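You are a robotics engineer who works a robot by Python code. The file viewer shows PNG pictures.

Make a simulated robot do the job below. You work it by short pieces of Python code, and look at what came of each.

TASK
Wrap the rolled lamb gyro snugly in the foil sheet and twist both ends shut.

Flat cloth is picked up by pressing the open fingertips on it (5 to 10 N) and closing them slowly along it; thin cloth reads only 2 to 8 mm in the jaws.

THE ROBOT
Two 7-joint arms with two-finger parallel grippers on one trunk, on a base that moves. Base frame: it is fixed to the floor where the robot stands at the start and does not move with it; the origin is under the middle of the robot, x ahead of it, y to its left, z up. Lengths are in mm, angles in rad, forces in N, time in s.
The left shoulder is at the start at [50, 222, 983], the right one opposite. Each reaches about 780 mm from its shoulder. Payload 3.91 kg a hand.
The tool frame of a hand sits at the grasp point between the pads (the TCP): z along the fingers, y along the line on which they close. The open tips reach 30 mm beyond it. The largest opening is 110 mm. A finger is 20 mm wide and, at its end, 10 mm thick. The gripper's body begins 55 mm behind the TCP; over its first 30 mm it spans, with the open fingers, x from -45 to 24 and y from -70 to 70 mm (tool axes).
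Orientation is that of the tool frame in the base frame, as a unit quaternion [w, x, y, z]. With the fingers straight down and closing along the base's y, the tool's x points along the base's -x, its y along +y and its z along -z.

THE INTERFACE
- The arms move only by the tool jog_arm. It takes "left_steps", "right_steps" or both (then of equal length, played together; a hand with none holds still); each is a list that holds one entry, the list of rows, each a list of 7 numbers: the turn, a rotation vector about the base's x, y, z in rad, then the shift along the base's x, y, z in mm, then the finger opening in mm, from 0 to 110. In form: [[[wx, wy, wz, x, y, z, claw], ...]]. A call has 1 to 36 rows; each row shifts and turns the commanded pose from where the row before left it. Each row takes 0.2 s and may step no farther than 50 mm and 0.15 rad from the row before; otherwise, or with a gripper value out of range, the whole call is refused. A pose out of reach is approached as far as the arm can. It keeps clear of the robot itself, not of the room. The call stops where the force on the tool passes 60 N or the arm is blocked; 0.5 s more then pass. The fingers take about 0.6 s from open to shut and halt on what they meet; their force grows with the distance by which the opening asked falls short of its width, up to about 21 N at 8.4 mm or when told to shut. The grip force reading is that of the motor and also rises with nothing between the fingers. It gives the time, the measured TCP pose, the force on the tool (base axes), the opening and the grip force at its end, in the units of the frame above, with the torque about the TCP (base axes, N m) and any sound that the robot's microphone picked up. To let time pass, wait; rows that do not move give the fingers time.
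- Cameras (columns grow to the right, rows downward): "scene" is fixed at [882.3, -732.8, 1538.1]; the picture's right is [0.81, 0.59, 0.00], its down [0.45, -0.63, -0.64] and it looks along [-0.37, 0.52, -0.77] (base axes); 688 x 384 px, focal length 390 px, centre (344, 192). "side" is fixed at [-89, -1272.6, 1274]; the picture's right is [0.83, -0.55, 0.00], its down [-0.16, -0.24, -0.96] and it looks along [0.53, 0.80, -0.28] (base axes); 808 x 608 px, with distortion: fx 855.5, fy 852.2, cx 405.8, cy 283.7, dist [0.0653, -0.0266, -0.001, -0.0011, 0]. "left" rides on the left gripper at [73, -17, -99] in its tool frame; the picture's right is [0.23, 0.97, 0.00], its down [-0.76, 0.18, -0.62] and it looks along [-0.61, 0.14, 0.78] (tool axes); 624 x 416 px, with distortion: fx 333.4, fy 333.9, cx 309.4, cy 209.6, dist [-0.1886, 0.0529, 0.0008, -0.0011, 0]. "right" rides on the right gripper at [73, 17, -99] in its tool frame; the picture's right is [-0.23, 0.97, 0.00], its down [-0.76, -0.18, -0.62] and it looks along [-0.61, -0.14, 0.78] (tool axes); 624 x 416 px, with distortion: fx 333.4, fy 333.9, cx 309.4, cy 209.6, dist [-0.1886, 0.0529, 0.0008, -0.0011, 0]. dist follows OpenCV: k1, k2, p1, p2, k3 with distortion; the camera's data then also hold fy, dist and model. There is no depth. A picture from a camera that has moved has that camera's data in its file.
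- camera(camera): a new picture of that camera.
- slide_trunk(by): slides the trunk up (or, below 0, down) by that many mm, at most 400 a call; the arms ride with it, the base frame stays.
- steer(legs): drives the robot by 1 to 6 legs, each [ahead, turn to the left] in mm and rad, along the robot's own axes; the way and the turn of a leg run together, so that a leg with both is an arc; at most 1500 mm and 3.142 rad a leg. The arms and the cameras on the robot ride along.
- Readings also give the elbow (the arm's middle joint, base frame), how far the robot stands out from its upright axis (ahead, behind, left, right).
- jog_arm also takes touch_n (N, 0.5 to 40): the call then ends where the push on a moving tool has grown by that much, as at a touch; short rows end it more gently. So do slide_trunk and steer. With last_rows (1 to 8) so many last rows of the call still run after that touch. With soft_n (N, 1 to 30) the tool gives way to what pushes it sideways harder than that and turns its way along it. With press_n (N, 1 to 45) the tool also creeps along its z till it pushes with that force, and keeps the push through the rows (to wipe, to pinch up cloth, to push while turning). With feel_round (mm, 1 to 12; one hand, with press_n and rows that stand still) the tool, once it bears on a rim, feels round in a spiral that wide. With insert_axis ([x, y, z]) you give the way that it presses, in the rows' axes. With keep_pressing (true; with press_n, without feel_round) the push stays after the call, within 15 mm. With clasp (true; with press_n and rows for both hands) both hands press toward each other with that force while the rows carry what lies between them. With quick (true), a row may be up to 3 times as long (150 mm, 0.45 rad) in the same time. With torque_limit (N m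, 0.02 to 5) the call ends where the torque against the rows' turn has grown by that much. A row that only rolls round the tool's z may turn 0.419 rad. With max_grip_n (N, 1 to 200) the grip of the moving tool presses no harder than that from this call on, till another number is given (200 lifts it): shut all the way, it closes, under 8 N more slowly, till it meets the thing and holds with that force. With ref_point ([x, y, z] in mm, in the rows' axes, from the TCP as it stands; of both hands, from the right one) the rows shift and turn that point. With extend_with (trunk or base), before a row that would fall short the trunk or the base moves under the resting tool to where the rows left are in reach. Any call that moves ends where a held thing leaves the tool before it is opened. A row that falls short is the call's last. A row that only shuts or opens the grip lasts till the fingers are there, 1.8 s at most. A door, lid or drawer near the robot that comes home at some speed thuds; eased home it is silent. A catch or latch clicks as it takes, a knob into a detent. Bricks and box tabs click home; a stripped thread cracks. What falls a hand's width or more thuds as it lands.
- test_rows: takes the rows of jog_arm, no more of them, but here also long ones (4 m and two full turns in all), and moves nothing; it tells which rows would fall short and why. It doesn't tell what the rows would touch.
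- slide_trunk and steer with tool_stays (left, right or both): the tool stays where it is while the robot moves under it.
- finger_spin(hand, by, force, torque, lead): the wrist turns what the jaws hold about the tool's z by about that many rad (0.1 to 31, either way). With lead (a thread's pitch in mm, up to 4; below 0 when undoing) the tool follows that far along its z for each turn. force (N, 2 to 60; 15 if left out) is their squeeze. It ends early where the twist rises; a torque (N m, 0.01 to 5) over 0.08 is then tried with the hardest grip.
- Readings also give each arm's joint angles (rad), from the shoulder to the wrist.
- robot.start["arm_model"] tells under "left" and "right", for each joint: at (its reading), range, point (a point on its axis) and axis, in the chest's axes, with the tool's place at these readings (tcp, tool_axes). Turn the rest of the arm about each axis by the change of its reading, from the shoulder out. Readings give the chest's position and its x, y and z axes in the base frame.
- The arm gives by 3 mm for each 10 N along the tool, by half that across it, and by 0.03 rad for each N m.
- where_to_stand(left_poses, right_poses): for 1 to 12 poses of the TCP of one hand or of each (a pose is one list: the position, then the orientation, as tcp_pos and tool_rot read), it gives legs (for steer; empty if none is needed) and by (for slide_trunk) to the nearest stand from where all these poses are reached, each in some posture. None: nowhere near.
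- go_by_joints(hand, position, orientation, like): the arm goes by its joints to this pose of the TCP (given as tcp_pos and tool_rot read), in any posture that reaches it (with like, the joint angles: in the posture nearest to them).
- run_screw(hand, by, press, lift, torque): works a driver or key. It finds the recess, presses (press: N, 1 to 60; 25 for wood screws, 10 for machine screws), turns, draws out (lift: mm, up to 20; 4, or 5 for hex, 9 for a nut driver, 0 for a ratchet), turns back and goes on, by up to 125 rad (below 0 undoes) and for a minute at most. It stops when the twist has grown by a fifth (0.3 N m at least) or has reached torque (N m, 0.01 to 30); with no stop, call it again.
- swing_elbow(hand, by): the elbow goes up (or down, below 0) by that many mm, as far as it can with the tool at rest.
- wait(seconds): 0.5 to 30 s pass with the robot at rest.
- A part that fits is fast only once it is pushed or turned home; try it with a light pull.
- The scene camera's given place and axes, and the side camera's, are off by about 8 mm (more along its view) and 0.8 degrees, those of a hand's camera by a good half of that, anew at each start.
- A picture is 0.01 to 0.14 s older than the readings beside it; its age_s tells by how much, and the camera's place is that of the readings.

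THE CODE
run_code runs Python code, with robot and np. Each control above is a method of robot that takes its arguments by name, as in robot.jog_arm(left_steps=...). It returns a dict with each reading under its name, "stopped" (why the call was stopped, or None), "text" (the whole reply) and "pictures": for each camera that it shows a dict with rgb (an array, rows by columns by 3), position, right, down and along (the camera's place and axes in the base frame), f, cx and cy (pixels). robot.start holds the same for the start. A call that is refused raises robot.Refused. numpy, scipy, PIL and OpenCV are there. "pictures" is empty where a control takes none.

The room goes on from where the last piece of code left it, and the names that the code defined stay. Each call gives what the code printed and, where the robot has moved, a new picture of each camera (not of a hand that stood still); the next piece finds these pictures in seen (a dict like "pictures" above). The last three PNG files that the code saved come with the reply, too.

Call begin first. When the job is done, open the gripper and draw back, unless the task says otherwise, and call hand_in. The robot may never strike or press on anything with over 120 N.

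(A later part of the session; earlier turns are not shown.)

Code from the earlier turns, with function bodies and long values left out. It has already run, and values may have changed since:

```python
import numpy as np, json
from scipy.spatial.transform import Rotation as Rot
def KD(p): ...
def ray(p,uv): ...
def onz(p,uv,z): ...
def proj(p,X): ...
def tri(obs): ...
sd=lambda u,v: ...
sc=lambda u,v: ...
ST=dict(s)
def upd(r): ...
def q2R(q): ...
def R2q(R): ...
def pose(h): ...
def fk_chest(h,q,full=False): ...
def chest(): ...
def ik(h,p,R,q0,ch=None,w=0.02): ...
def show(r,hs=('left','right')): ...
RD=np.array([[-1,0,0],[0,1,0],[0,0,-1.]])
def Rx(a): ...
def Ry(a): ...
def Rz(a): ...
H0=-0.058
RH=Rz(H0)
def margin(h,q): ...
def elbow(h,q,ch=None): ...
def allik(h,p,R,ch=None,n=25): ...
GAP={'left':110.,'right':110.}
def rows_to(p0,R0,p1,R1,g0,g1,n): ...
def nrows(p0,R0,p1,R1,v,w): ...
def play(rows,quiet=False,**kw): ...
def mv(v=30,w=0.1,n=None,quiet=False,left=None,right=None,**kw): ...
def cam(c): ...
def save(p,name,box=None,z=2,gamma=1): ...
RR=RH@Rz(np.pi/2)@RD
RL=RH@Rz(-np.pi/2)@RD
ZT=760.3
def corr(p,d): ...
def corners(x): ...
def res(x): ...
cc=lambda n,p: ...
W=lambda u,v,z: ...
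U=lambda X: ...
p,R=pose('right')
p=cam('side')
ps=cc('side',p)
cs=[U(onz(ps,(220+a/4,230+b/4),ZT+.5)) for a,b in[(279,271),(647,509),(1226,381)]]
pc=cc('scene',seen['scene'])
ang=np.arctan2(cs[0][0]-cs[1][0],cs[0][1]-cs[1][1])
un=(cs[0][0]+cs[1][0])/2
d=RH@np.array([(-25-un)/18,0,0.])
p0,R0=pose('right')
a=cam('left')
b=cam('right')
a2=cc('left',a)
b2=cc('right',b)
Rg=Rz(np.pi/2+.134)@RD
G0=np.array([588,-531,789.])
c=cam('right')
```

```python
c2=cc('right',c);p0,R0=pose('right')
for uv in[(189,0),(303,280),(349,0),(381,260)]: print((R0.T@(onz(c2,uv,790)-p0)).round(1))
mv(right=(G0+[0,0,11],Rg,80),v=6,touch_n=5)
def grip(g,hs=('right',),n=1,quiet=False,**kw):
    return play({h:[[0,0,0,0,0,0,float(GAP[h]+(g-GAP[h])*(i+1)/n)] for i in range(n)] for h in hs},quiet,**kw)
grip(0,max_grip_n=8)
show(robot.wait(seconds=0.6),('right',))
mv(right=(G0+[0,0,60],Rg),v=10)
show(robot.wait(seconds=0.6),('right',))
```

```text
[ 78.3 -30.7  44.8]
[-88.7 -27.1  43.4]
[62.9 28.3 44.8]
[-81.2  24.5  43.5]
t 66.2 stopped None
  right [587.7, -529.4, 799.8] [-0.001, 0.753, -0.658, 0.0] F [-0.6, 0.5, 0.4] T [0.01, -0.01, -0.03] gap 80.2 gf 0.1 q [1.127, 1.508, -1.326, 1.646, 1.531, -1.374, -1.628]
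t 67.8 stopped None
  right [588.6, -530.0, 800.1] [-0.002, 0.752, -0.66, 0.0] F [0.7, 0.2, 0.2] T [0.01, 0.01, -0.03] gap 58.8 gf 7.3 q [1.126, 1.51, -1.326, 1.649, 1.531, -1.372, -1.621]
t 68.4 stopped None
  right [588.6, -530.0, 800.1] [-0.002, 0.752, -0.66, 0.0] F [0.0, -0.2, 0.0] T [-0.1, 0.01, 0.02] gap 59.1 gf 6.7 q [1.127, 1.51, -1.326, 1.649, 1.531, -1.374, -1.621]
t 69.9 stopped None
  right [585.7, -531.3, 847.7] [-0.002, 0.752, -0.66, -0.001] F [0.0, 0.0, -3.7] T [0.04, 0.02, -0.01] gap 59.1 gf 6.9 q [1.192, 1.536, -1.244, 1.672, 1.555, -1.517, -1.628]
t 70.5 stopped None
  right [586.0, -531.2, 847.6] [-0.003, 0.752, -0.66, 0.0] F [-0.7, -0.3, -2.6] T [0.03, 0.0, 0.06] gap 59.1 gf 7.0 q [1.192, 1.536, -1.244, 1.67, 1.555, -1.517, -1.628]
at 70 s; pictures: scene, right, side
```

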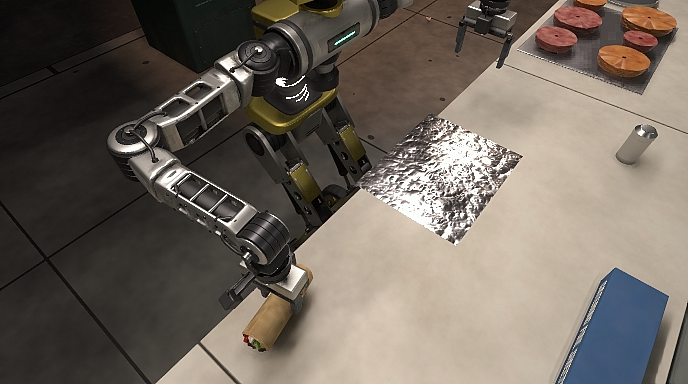

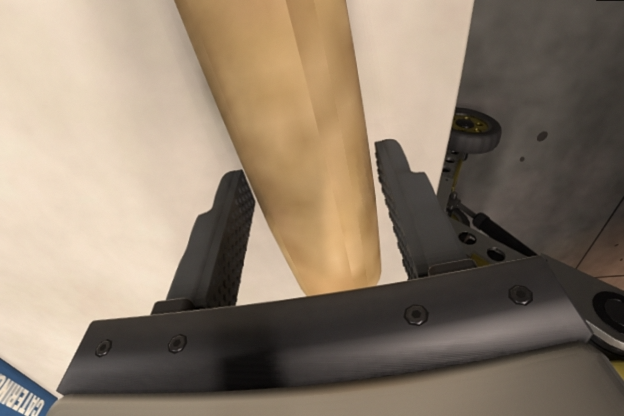

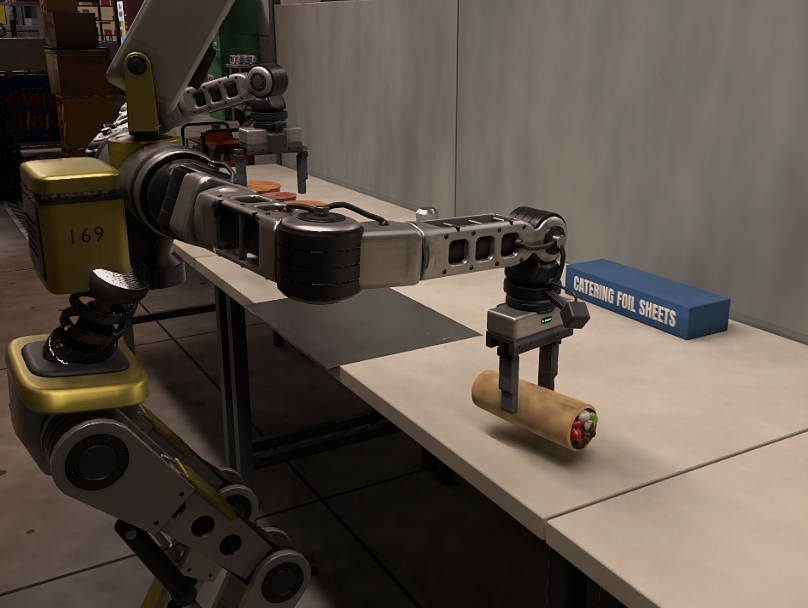

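```python
mv(right=(W(128,-200,100),RR),left=(W(110,260,150),RL),v=20,quiet=True)
mv(right=(W(128,4,100),RR),v=20,quiet=True)
mv(right=(W(128,4,48),RR),v=10)
a=cam('left');save(a,'a.png');b=cam('scene');save(b,'b.png',(340,80,560,260),5)
```

```text
t 78.7 stopped None
  right [661.2, 20.8, 811.1] [0.001, -0.685, 0.728, 0.0] F [0.1, 1.0, 4.4] T [-0.06, -0.01, 0.02] gap 59.1 gf 6.7 q [1.299, 0.07, -1.436, 1.487, 1.288, -1.658, -0.187]
at 79 s; pictures: scene, right, left, side, a.png, b.png
```

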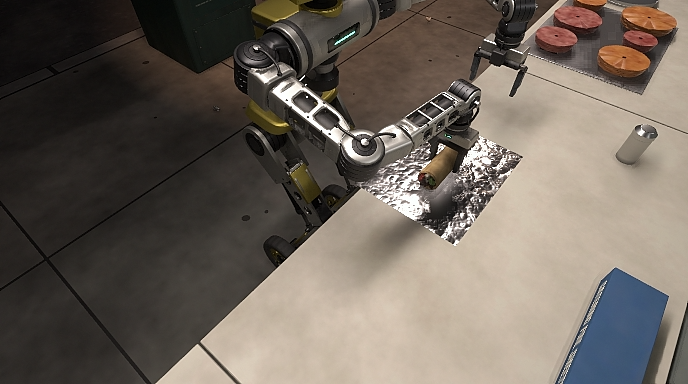

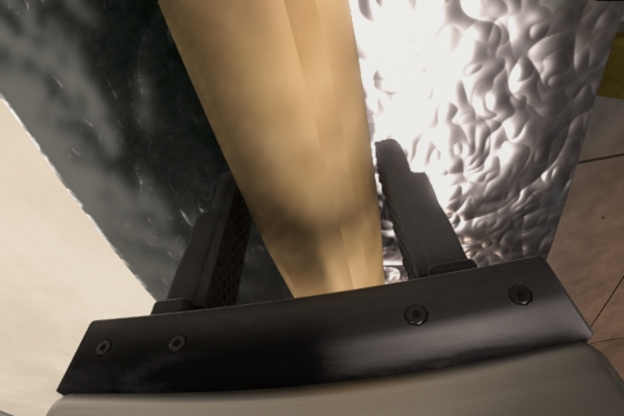

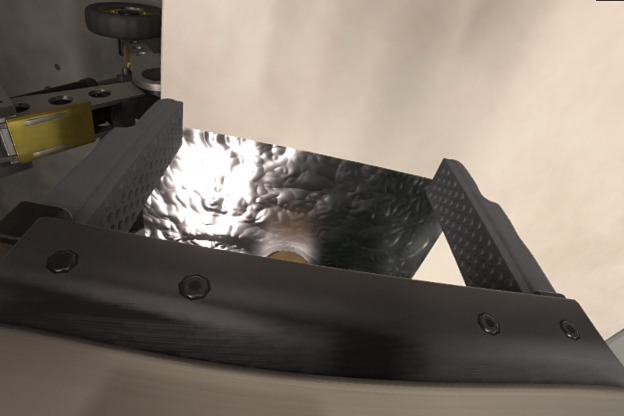

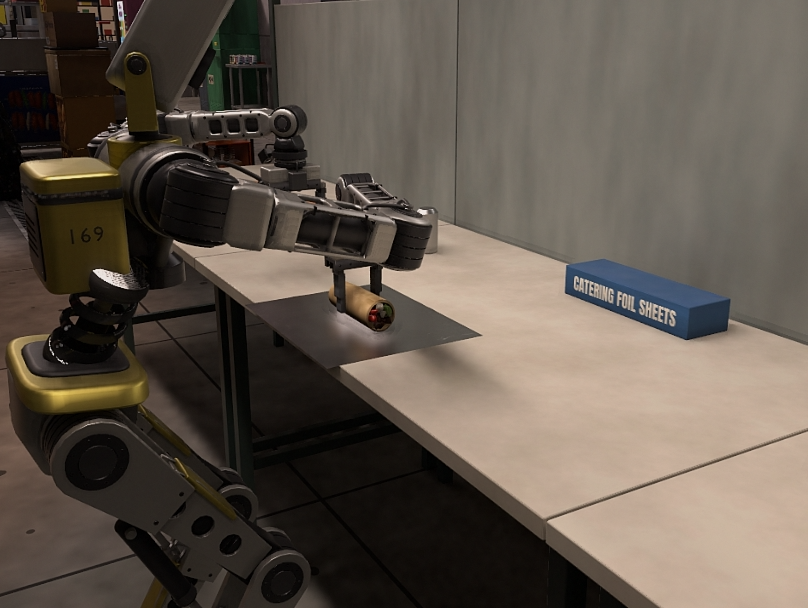

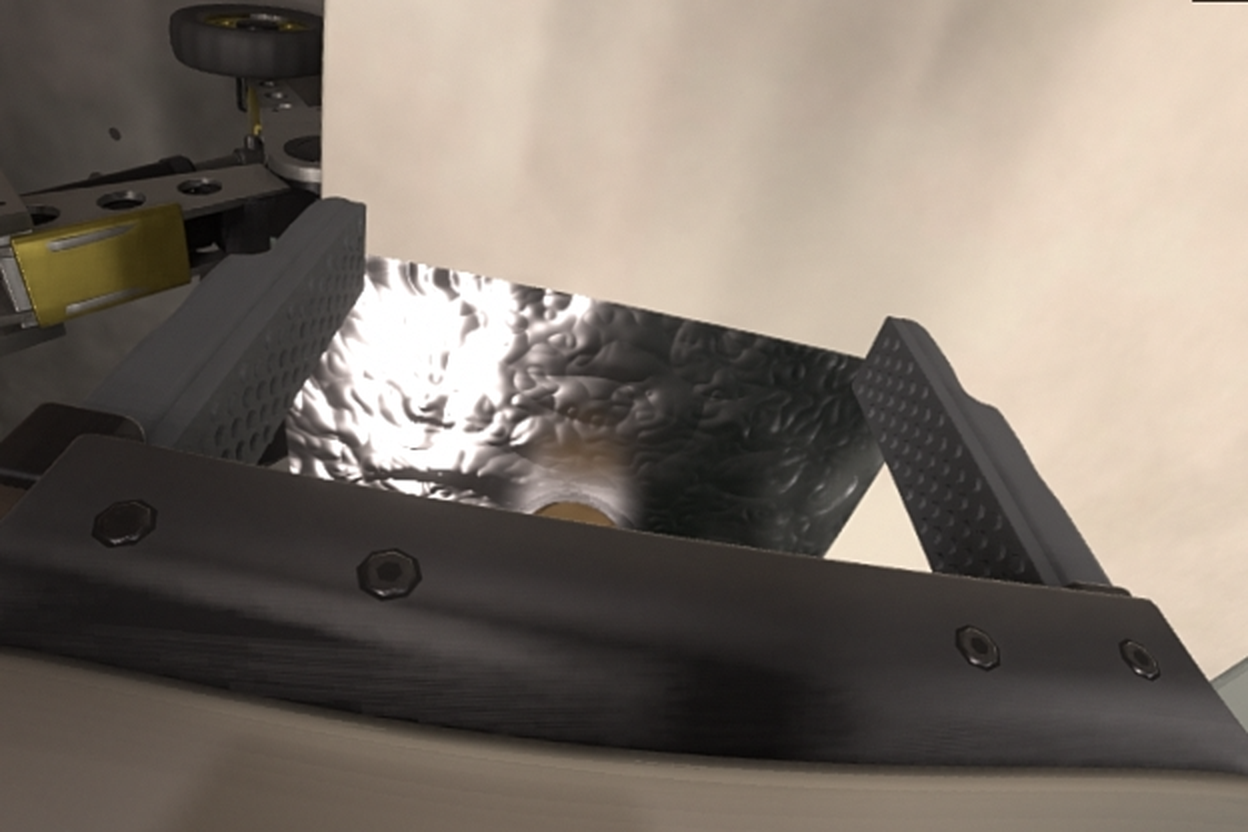

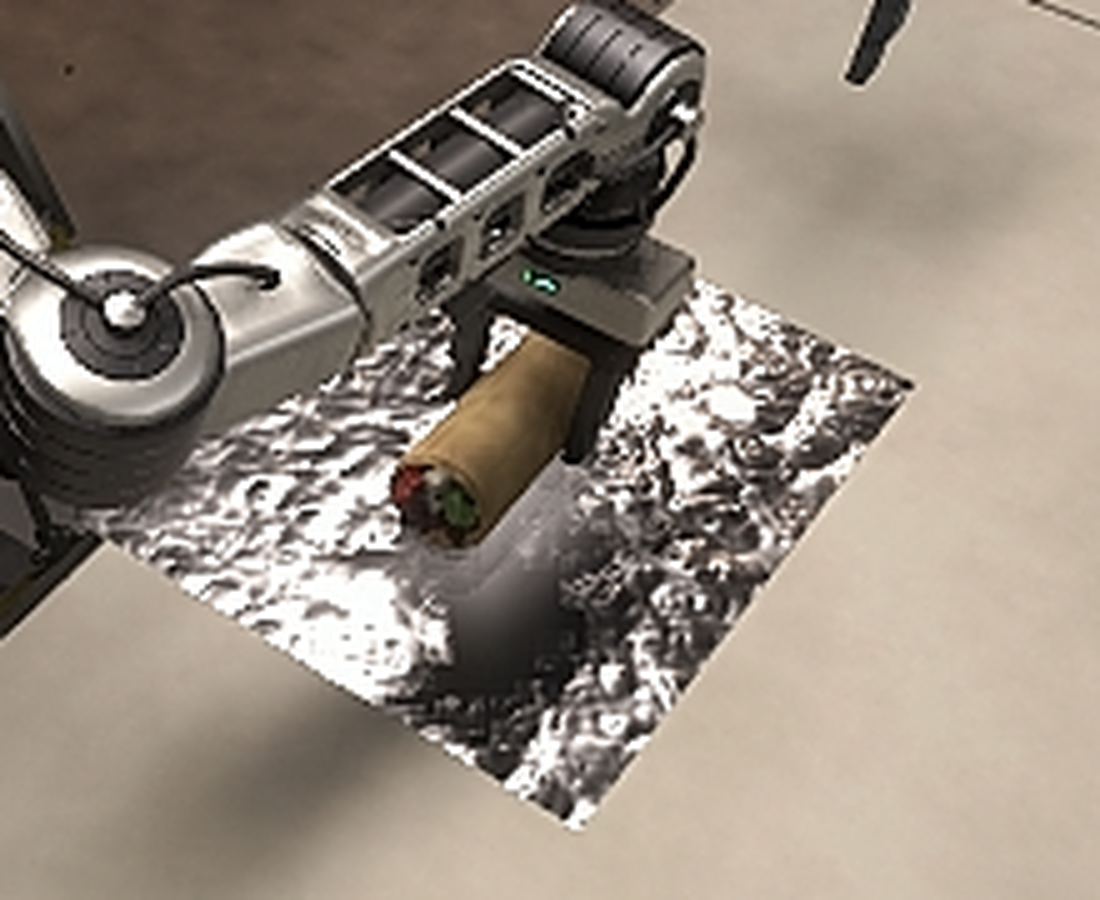

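```python
p0,_=pose('right');print(U(p0))
mv(right=(W(128,4,44),RR),v=1.5,touch_n=5)
mv(right=(W(128,4,41),RR),v=1,touch_n=5)
show(robot.wait(seconds=0.6),('right',));print(U(pose('right')[0]))
save(cam('side'),'a.png',(280,230,480,380),6)
```

```text
[126.    3.1  50.8]
t 79.7 stopped stopped in row 3 (right hand): the force on the tool changed by as much as was asked; the commanded pose now lies on the row's line, as far along as the tool got
  right [661.4, 21.2, 808.3] [-0.001, -0.686, 0.728, 0.0] F [-0.1, -0.2, -2.0] T [0.03, -0.06, 0.0] gap 59.1 gf 7.1 q [1.295, 0.068, -1.438, 1.482, 1.286, -1.656, -0.188]
t 81.0 stopped stopped in row 4 (right hand): the force on the tool changed by as much as was asked; the commanded pose now lies on the row's line, as far along as the tool got
  right [662.6, 21.9, 807.9] [0.0, -0.686, 0.728, 0.001] F [0.3, 0.5, -1.4] T [0.03, 0.05, 0.0] gap 59.1 gf 6.7 q [1.295, 0.065, -1.438, 1.478, 1.286, -1.656, -0.188]
t 81.6 stopped None
  right [662.6, 21.9, 808.0] [0.0, -0.686, 0.728, 0.001] F [0.4, 0.4, -2.4] T [0.01, 0.04, -0.01] gap 59.1 gf 6.4 q [1.295, 0.065, -1.438, 1.478, 1.286, -1.656, -0.188]
[127.4   4.3  47.7]
at 82 s; pictures: scene, side, a.png
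```

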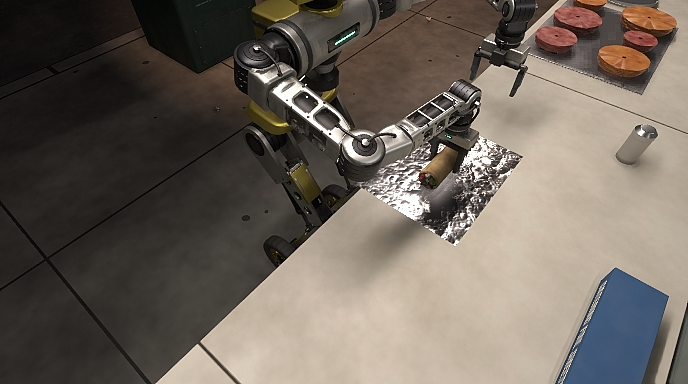

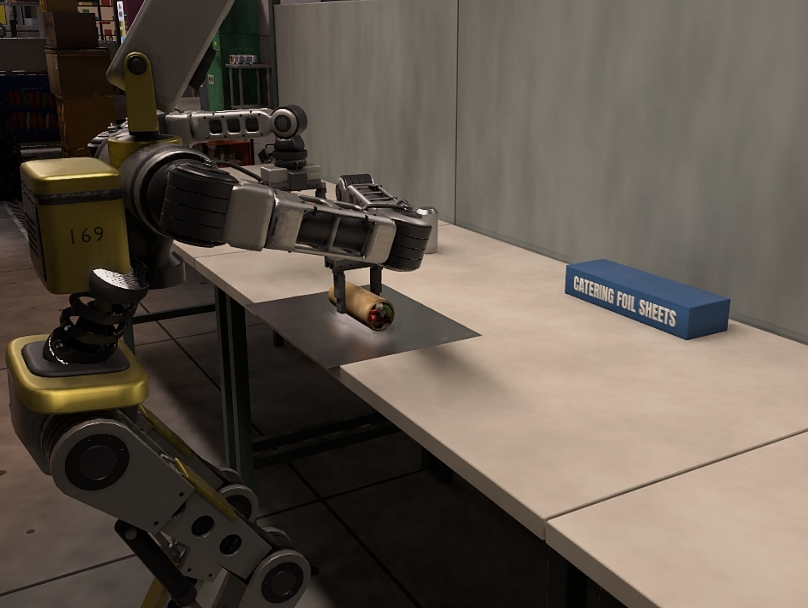

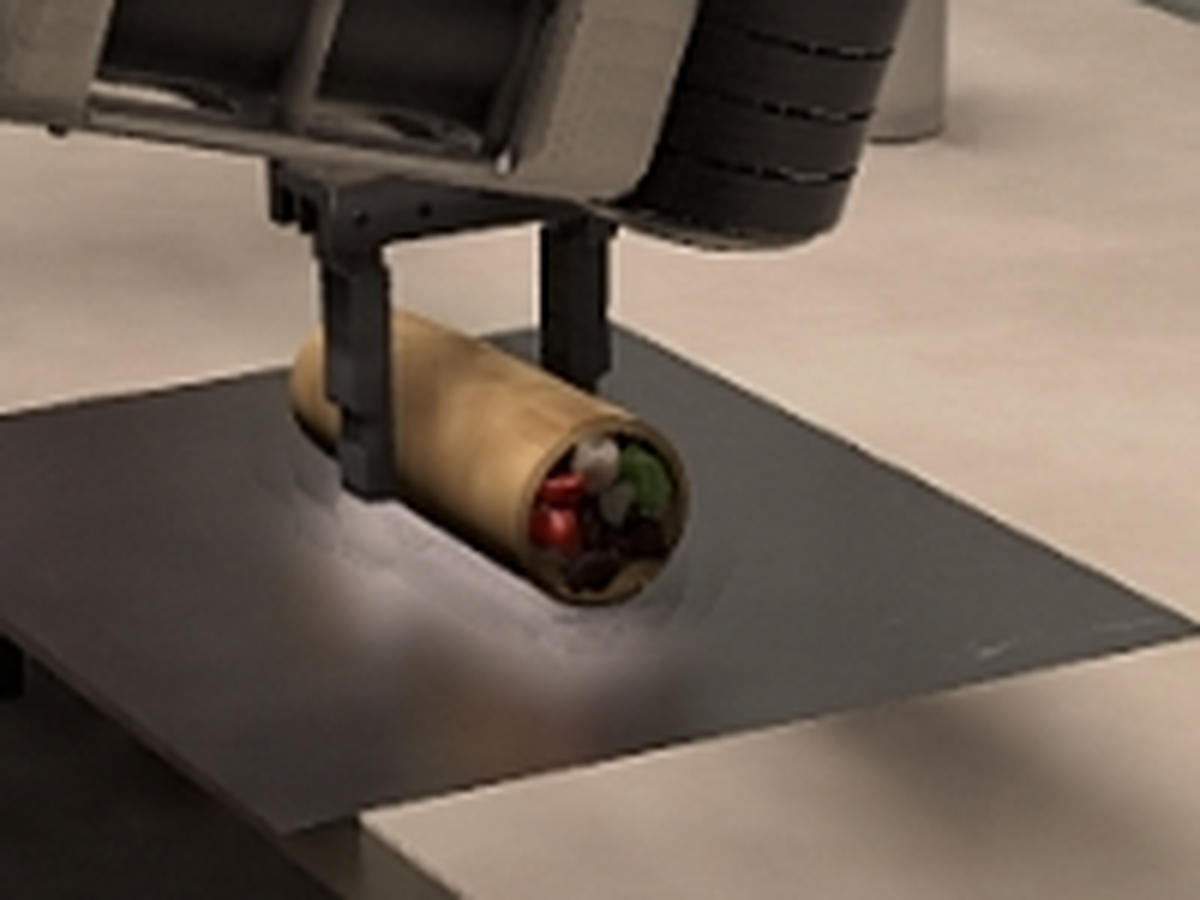

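```python
for i in range(5):
    play({'right':[[0,0,0,0,0,-1,0]]*2+[[0,0,0,0,0,0,0]]*3},quiet=True)
    print(U(pose('right')[0]),ST['right_force'],ST['right_torque'])
    if ST['right_force'][2]>0: break
save(cam('side'),'a.png',(280,230,480,380),6)
```

```text
[127.    4.1  47.4] [0.0, 0.0, 2.8] [0.03, 0.02, 0.01]
at 83 s; pictures: scene, side, a.png
```

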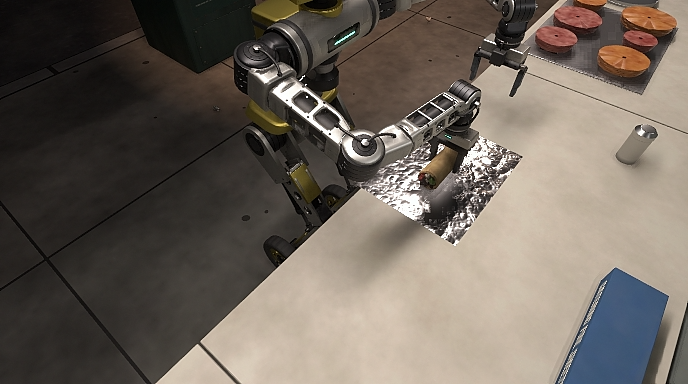

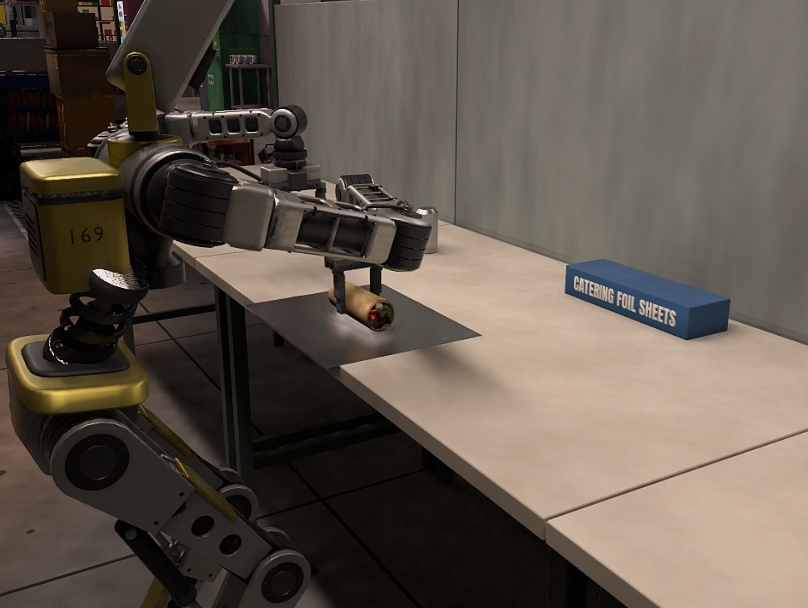

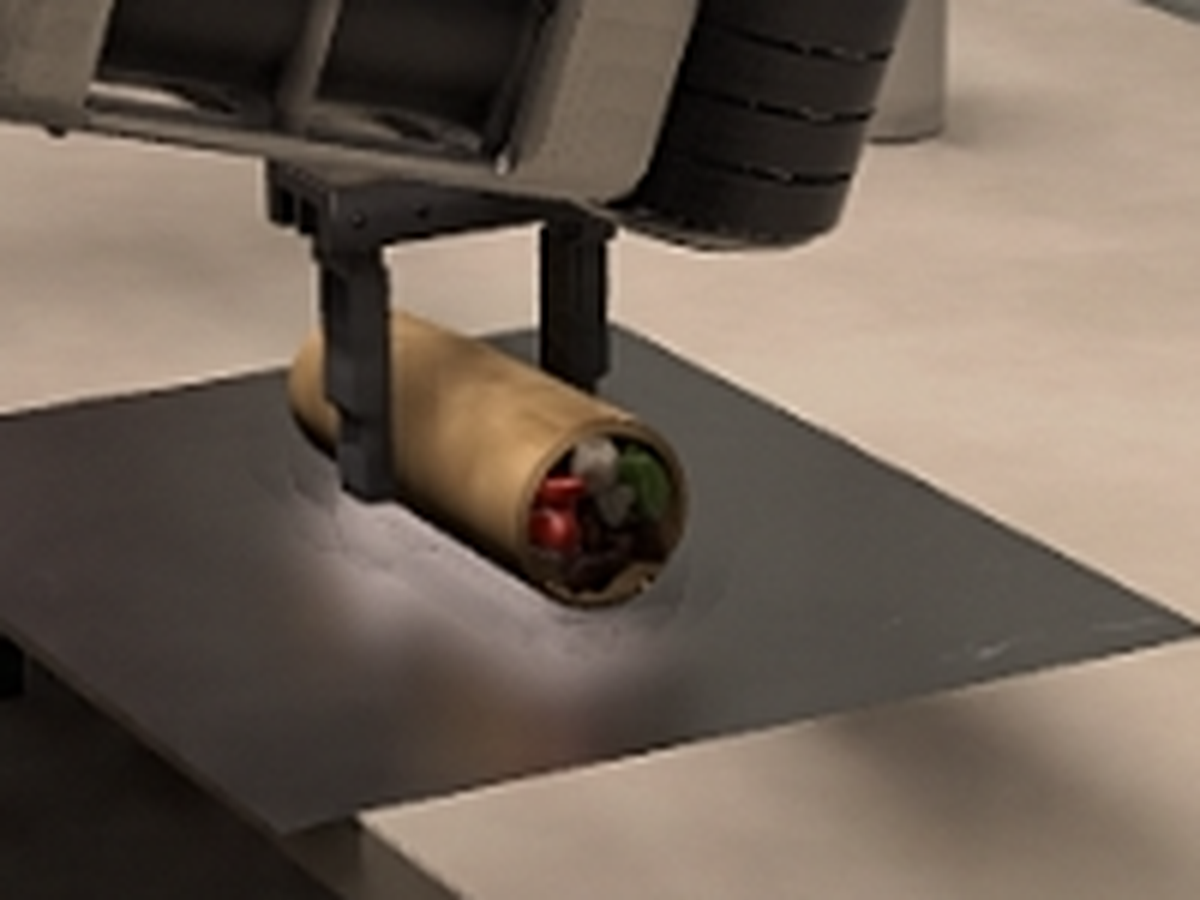

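```python
GAP['right']=59
grip(90,n=6,quiet=True)
mv(right=(W(128,4,110),RR),v=15,quiet=True)
mv(right=(W(128,-140,200),RR,110),left=(W(128,150,200),RL,110),v=25,quiet=True)
a=cam('left');b=cam('right');save(a,'a.png');save(b,'b.png')
```

```text
at 88 s; pictures: scene, right, left, side, a.png, b.png
```

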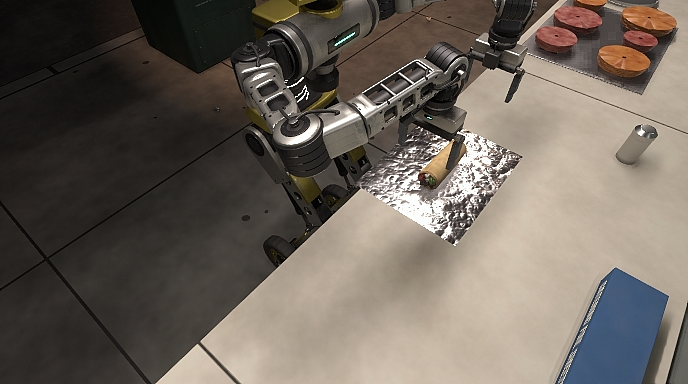

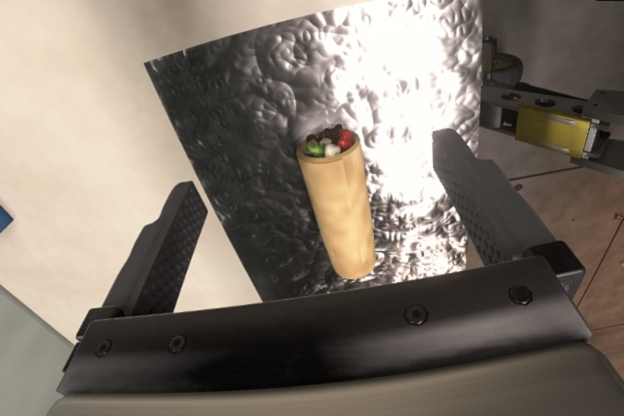

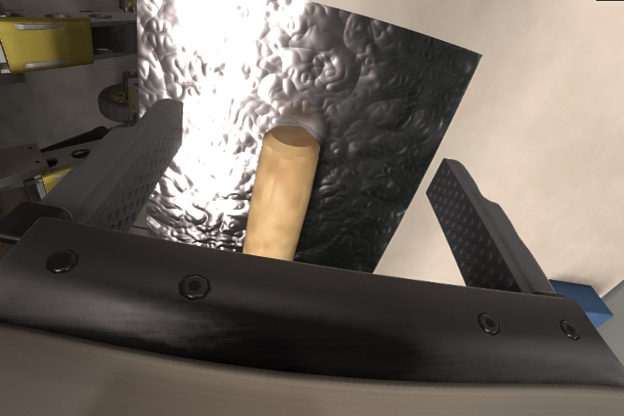

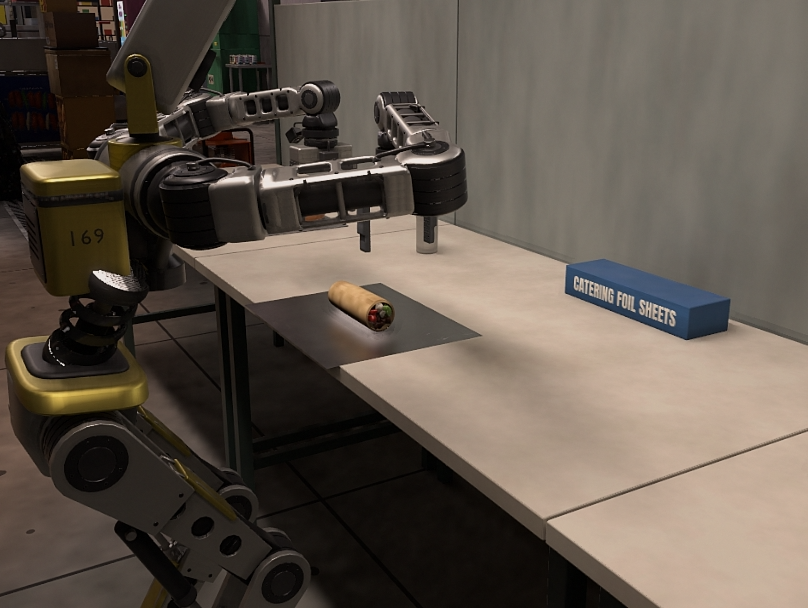

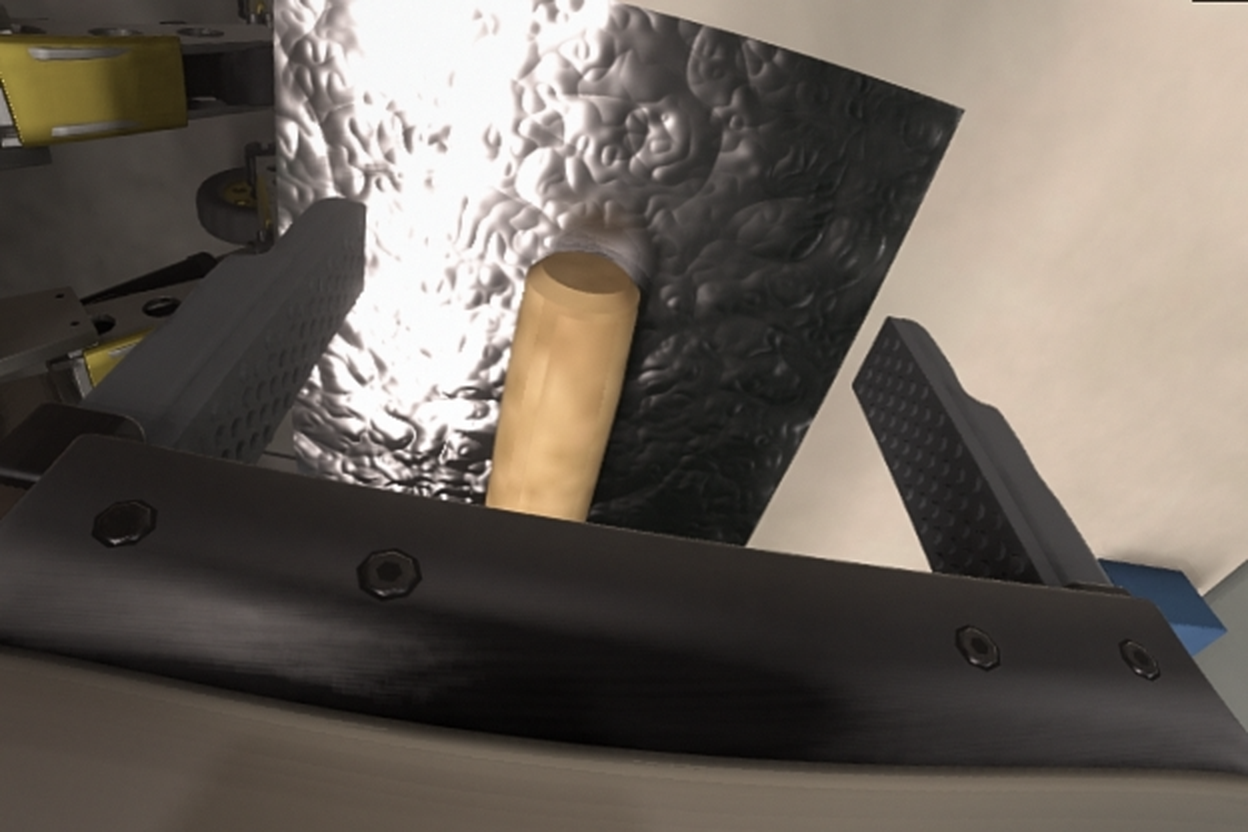

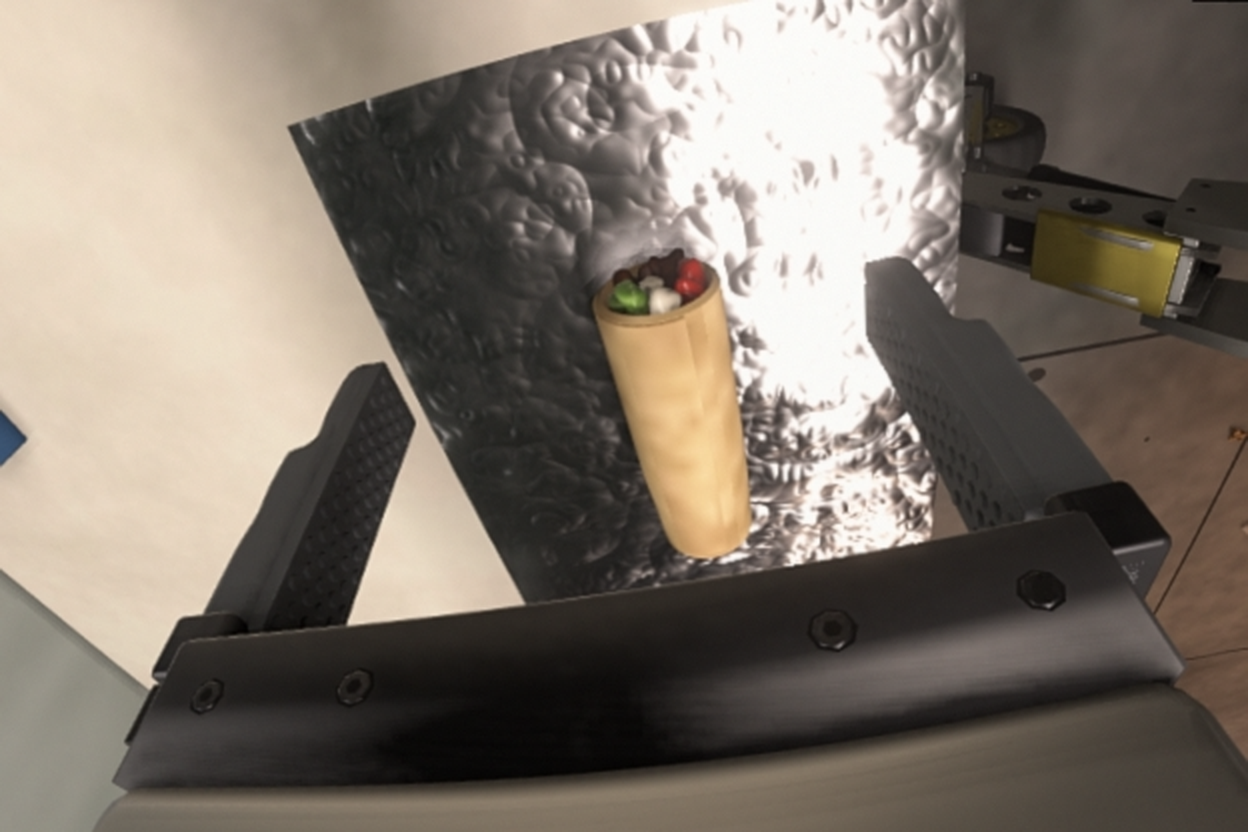

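```python
a2=cc('left',a);b2=cc('right',b)
print([U(onz(a2,uv,ZT+30)) for uv in[(265,134),(317,144),(244,250),(294,258)]], U(onz(a2,(482,54),ZT)))
print([U(onz(b2,uv,ZT+30)) for uv in[(297,153),(360,138),(333,262),(375,256)]], U(onz(b2,(144,63),ZT)))
print(U(ST['chest position']))
def Rt(h,al):  # al: angle of fingers below the forward horizontal (90deg = down)
    base=RR if h=='right' else RL
    return RH@Ry(al-np.pi/2)@RH.T@base
print((RH.T@Rt('right',np.radians(60)))[:,2])
def tipP(h,u,v,z,al,g=None):
    R=Rt(h,al);return (W(u,v,z)-30*R[:,2],R,g)
VC=4
def invol(phi,ug=127,Lf=135,R=30):
    P_=np.array([ug-R*np.sin(phi),30-R*np.cos(phi)]);d=np.array([-np.cos(phi),np.sin(phi)])
    return P_+(Lf-R*phi)*d
for du,dz in[(-290,303),(-320,303),(-320,360),(-350,303)]:
    ch=(W(du,0,dz),RH);print(du,dz)
    for h,sg in(('right',-1),):
        q=np.array(ST[h+'_joint angles'])
        for (u,z),al in [((-8,0),60),(invol(.8),65),(invol(1.57),90),(invol(2.2),110),(invol(2.7),120),(invol(3.1),120)]:
            p,R,_=tipP(h,u,VC+sg*65,z,np.radians(al))
            q,e,er=ik(h,p,R,q,ch,w=0.003);print('  ',round(u),round(z),al,q.round(2),round(e,1),round(er,3),U(elbow(h,q,ch)))
```

```text
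[array([101.6,  81.3,  30. ]), array([148.2,  81.8,  30. ]), array([ 98.9, -66.1,  30. ]), array([157.1, -65.9,  30. ])] [273.8 191.4   0. ]
[array([157.1, -78.5,  30. ]), array([ 99.3, -80.8,  30. ]), array([152.5,  71.9,  30. ]), array([102.7,  73.4,  30. ])] [ 272.3 -186.4    0. ]
[-282.6  -51.   296.7]
[ 5.00000000e-01  6.90295739e-21 -8.66025404e-01]
-290 303
   -8 0 60 [ 1.24  0.36 -1.88  2.47  0.59 -1.84  0.53] 0.0 0.0 [  26.9 -310.4  203.4]
   28 89 65 [ 1.41  0.44 -1.51  2.44  1.06 -1.84  0.34] 0.0 0.0 [  34.5 -330.7  260.1]
   97 118 90 [ 1.41  0.44 -1.27  1.89  1.5  -1.83 -0.16] 0.0 0.0 [  34.2 -333.   264.2]
   143 103 110 [ 1.39  0.28 -1.26  1.33  1.65 -1.95 -0.49] 0.0 0.0 [  47.3 -287.1  256.2]
   163 80 120 [ 1.42  0.16 -1.38  0.95  1.75 -1.98 -0.7 ] 0.0 0.0 [  54.2 -249.1  261.8]
   168 62 120 [ 1.4   0.14 -1.4   0.9   1.72 -1.95 -0.75] 0.0 0.0 [  53.6 -243.   254.9]
-320 303
   -8 0 60 [ 1.26  0.42 -1.84  2.4   0.62 -1.76  0.43] 0.0 0.0 [  -5.4 -326.   212.7]
   28 89 65 [ 1.44  0.48 -1.52  2.36  1.06 -1.77  0.24] 0.0 0.0 [   1.2 -341.4  267.9]
   97 118 90 [ 1.44  0.43 -1.3   1.77  1.5  -1.8  -0.25] 0.0 0.0 [   7.4 -327.6  272.7]
   143 103 110 [ 1.43  0.22 -1.29  1.14  1.63 -1.95 -0.61] 0.0 0.0 [  22.5 -268.6  267.6]
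   163 80 120 [ 1.48  0.03 -1.47  0.65  1.76 -1.98 -0.89] 0.0 0.0 [  27.  -211.9  277.3]
   168 62 120 [ 1.45 -0.01 -1.49  0.57  1.74 -1.95 -0.95] 0.0 0.0 [  25.7 -200.6  270.1]
-320 360
   -8 0 60 [ 1.14  0.43 -1.94  2.29  0.43 -1.66  0.41] 0.0 0.0 [ -19.8 -328.5  237.2]
   28 89 65 [ 1.33  0.49 -1.66  2.32  0.86 -1.69  0.25] 0.0 0.0 [  -5.9 -343.6  293.3]
   97 118 90 [ 1.35  0.44 -1.38  1.77  1.4  -1.7  -0.27] 0.0 0.0 [   1.8 -331.5  303.9]
   143 103 110 [ 1.35  0.22 -1.34  1.12  1.57 -1.85 -0.65] 0.0 0.0 [  18.2 -268.5  298.4]
   163 80 120 [ 1.35 -0.01 -1.37  0.57  1.58 -1.93 -0.96] 0.0 0.0 [  21.1 -199.1  299.1]
   168 62 120 [ 1.34 -0.08 -1.4   0.42  1.55 -1.9  -1.05] 0.0 0.0 [  18.1 -179.6  295.6]
-350 303
   -8 0 60 [ 1.28  0.46 -1.8   2.33  0.64 -1.68  0.34] 0.0 0.0 [ -37.3 -336.6  220.3]
   28 89 65 [ 1.46  0.5  -1.53  2.26  1.06 -1.7   0.15] 0.0 0.0 [ -30.9 -347.4  273.5]
   97 118 90 [ 1.47  0.4  -1.33  1.63  1.49 -1.78 -0.35] 0.0 0.0 [ -18.8 -318.9  279.3]
   143 103 110 [ 1.47  0.13 -1.32  0.91  1.6  -1.94 -0.75] 0.0 0.0 [  -3.5 -242.8  278.5]
   163 80 120 [ 1.52 -0.21 -1.53  0.14  1.7  -1.98 -1.19] 2.3 0.04 [ -13.1 -141.8  288.3]
   168 62 120 [ 1.49 -0.2  -1.55  0.14  1.7  -1.93 -1.2 ] 3.6 0.065 [ -13.5 -142.6  280.1]
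at 88 s; pictures: none, as the robot has not moved
```

```python
VC=1
mv(right=(W(80,-200,200),RR,40),left=(W(80,100,200),RL,40),v=25,quiet=True)
hd=ST['robot x, y, heading'][2];print(hd)
th=np.arctan2(52,150)
r=show(robot.steer(legs=[[-185,0],[0,float(th)],[float(np.hypot(52,150)),0],[0,float(-th+(H0-hd))]]),())
print(U(ST['chest position']),ST['robot x, y, heading'])
show(robot.slide_trunk(by=30),())
print(U(ST['chest position']),U(pose('left')[0]),U(pose('right')[0]))
```

```text
-0.064
t 94.2 stopped None
[-319.9   -1.   299. ] [213.9, 44.3, -0.051]
t 95.3 stopped None
[-321.1    1.1  328. ] [ 39.4 154.3 231.1] [  45.8 -145.8  226.6]
at 95 s; pictures: scene, right, left, side
```

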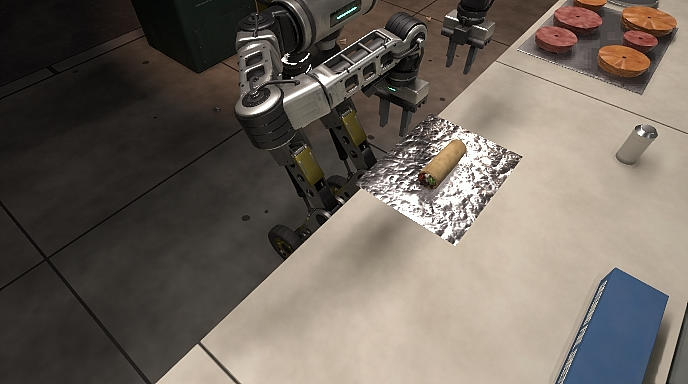

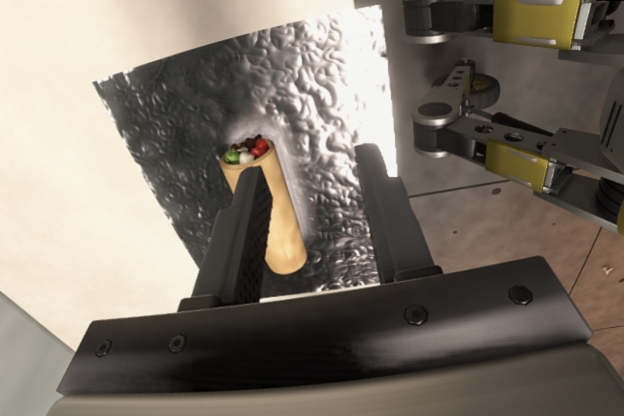

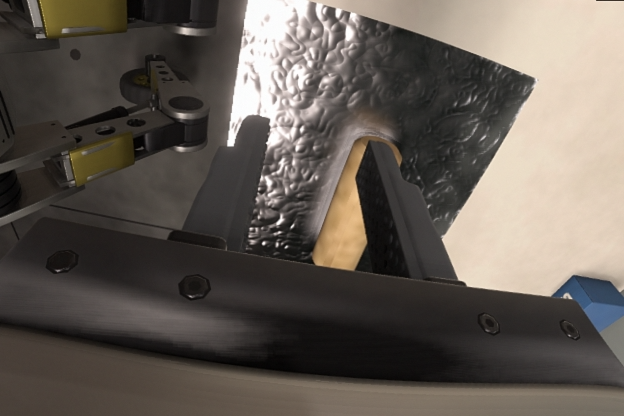

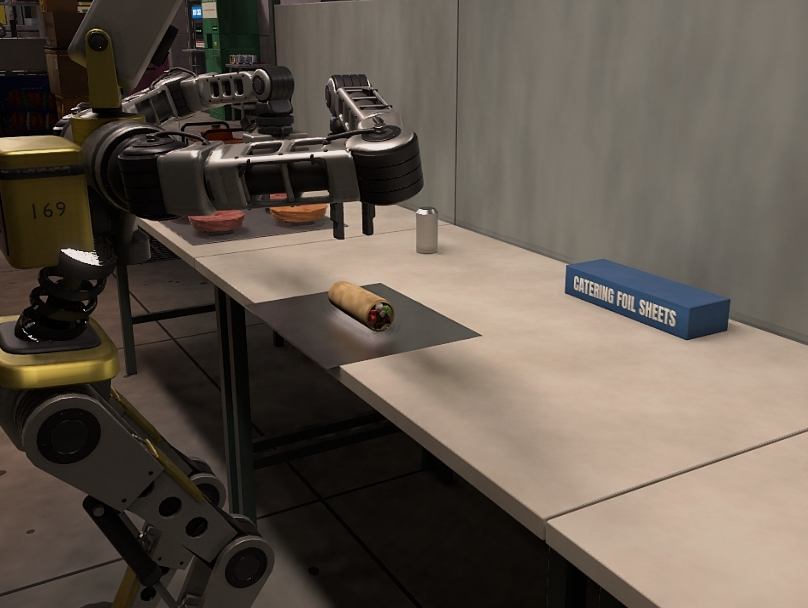

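```python
HV={'left':VC+68,'right':VC-68}
def both(u,z,al,g=None,hv=None):
    hv=hv or HV
    return {h:tipP(h,u,hv[h],z,np.radians(al),g) for h in hv}
def path_rows(wps,v=30,w=0.1,ns=None):
    rows={}
    cur={h:(*pose(h),GAP[h]) for h in wps[0]}
    for i,wp in enumerate(wps):
        n=ns or max(nrows(cur[h][0],cur[h][1],wp[h][0],wp[h][1],v,w) for h in wp)
        for h in wp:
            g=cur[h][2] if len(wp[h])<3 or wp[h][2] is None else wp[h][2]
            rows.setdefault(h,[]).extend(rows_to(cur[h][0],cur[h][1],wp[h][0],wp[h][1],cur[h][2],g,n))
            cur[h]=(np.array(wp[h][0]),wp[h][1],g)
    return rows
def test(wps):
    rows=path_rows(wps,ns=1)
    print(robot.test_rows(**{h+'_steps':[x] for h,x in rows.items()})['text'])
test([both(-20,90,70),both(-35,30,50),both(-8,0,50),both(*invol(.4),55),both(*invol(.8),62),both(*invol(1.57),90),both(*invol(2.2),108),both(*invol(2.7),118),both(*invol(3.1),118)])
```

```text
right hand would fall short: row 2 (row 2: joint 4 at its end (1 is at the shoulder); short by 35.0 mm and 0.175 rad; another posture of the arm reaches the last pose; with extend_with the robot looks for a place from which the rows are in reach)
at 95 s; pictures: scene, side
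```

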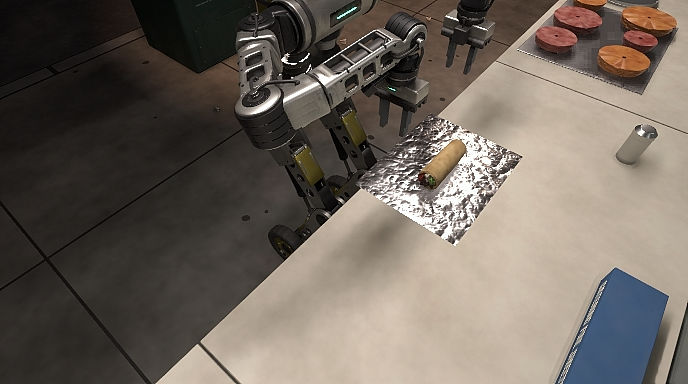

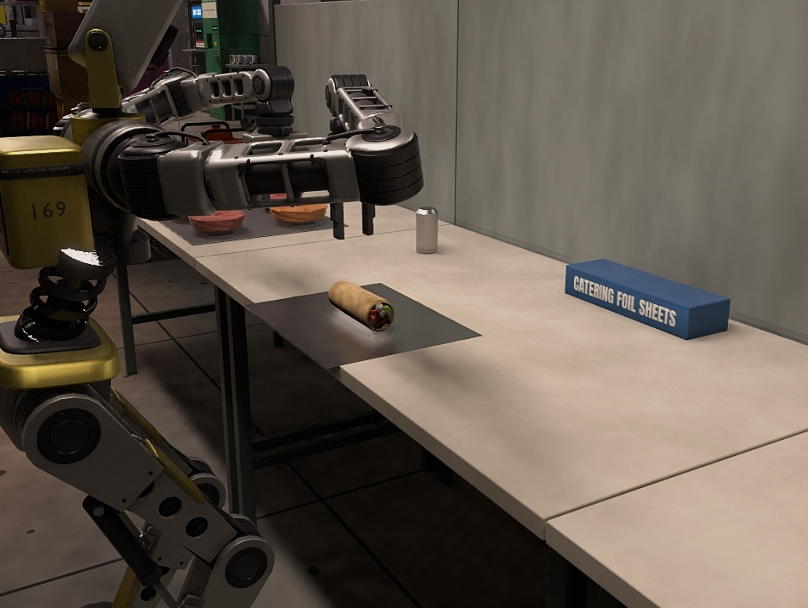

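```python
show(robot.steer(legs=[[-50,0]]),());print(U(ST['chest position']))
test([both(-20,90,70),both(-32,28,50),both(-8,0,50),both(*invol(.4),55),both(*invol(.8),62),both(*invol(1.57),90),both(*invol(2.2),108),both(*invol(2.7),118)])
play(path_rows([both(-20,90,70,40),both(-32,28,50,40)],v=20))
for h in HV: p,R=pose(h);print(U(p+30*R[:,2]),np.round(RH.T@R[:,2],3))
```

```text
t 96.4 stopped None
[-370.6   -0.4  326.6]
left hand would fall short: row 8 (row 8: the arm is stretched; short by 16.0 mm and 0.07 rad; no clear posture reaches the last pose from here; it does with the base 100.0 mm ahead and 0.0 to the left; it does with the tool turned by [-0.035, -0.524, 0.0] rad about the base axes; with extend_with the robot looks for a place from which the rows are in reach)
right hand would fall short: row 8 (row 8: the arm is stretched; short by 14.0 mm and 0.07 rad; no clear posture reaches the last pose from here; it does with the base 100.0 mm ahead and 0.0 to the left; it does with the tool turned by [-0.035, -0.524, 0.0] rad about the base axes; with extend_with the robot looks for a place from which the rows are in reach)
t 99.2 stopped None
  left [487.4, 95.3, 811.1] [0.251, 0.684, 0.645, 0.232] F [-1.0, -0.4, 0.0] T [0.0, -0.04, 0.03] gap 39.4 gf 0.0 q [1.466, 0.34, -2.087, 2.403, 0.504, -1.693, 0.63]
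  right [481.2, -39.7, 811.9] [0.235, -0.644, 0.685, -0.247] F [0.2, -0.2, 0.1] T [0.0, 0.02, -0.01] gap 40.8 gf 0.1 q [1.33, 0.41, -1.977, 2.402, 0.442, -1.765, 0.51]
[-32.5  67.2  27.8] [ 0.642 -0.007 -0.767]
[-30.9 -67.7  28.6] [ 0.641  0.001 -0.768]
at 99 s; pictures: scene, right, left, side
```

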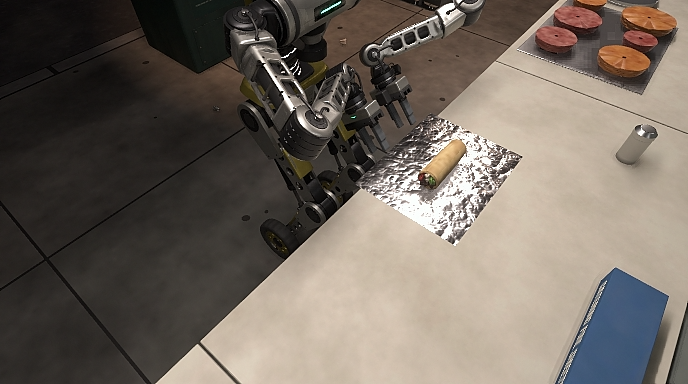

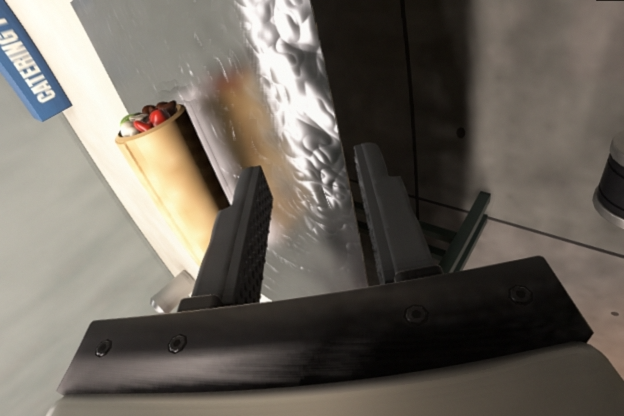

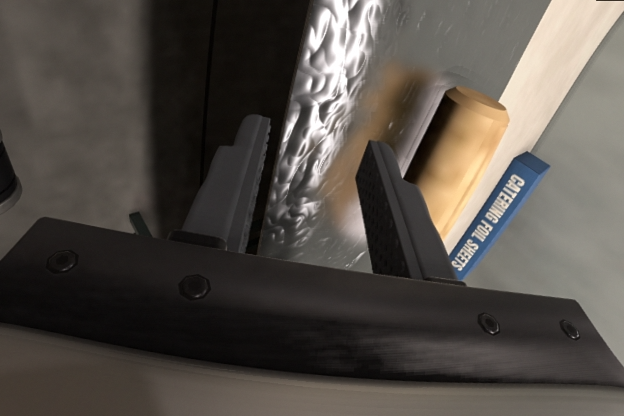

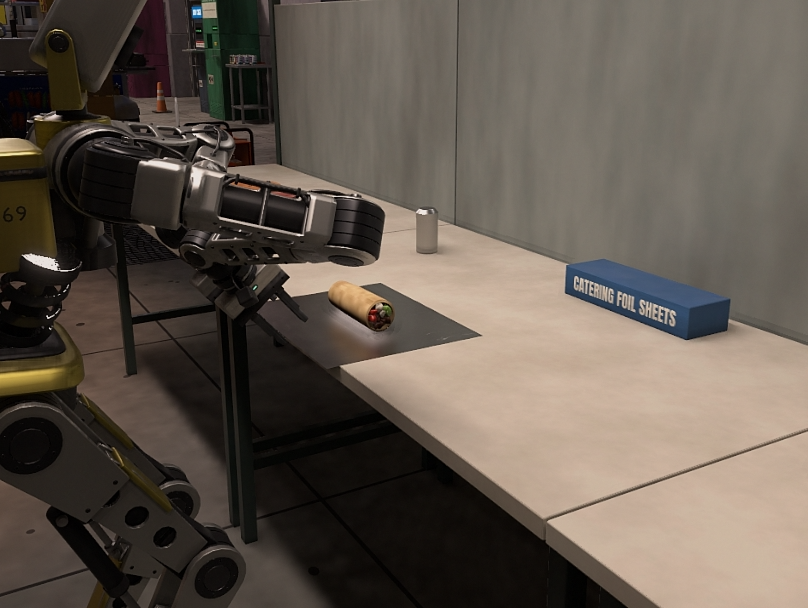

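```python
def tips():
    for h in ('left','right'):
        p,R=pose(h);z=RH.T@R[:,2];print(h,'tip',U(p+30*R[:,2]),'al',round(np.degrees(np.arctan2(-z[2],z[0])),1),'F',np.round(RH.T@np.array(ST[h+'_force']),1),'gap',ST[h+'_finger_gap'],'gf',ST[h+'_grip_force'])
play(path_rows([both(-8,-1,50,40)],v=5),quiet=True,touch_n=4);tips()
grip(12,('left','right'),n=6,quiet=True,max_grip_n=200);tips()
save(cam('left'),'a.png');save(cam('right'),'b.png')
```

```text
left tip [-7.9 69.3 -0.8] al 50.0 F [0.1 0.3 0.3] gap 39.4 gf 0.1
right tip [ -8.5 -67.   -1.5] al 49.9 F [ 0.1  0.6 -0.5] gap 40.8 gf 0.1
left tip [-7.8 69.4 -0.9] al 50.0 F [0.2 1.2 0.5] gap 11.5 gf 0.1
right tip [ -8.5 -67.   -1.5] al 49.9 F [ 0.5 -0.4 -0.2] gap 11.9 gf 0.2
at 103 s; pictures: scene, right, left, side, a.png, b.png
```

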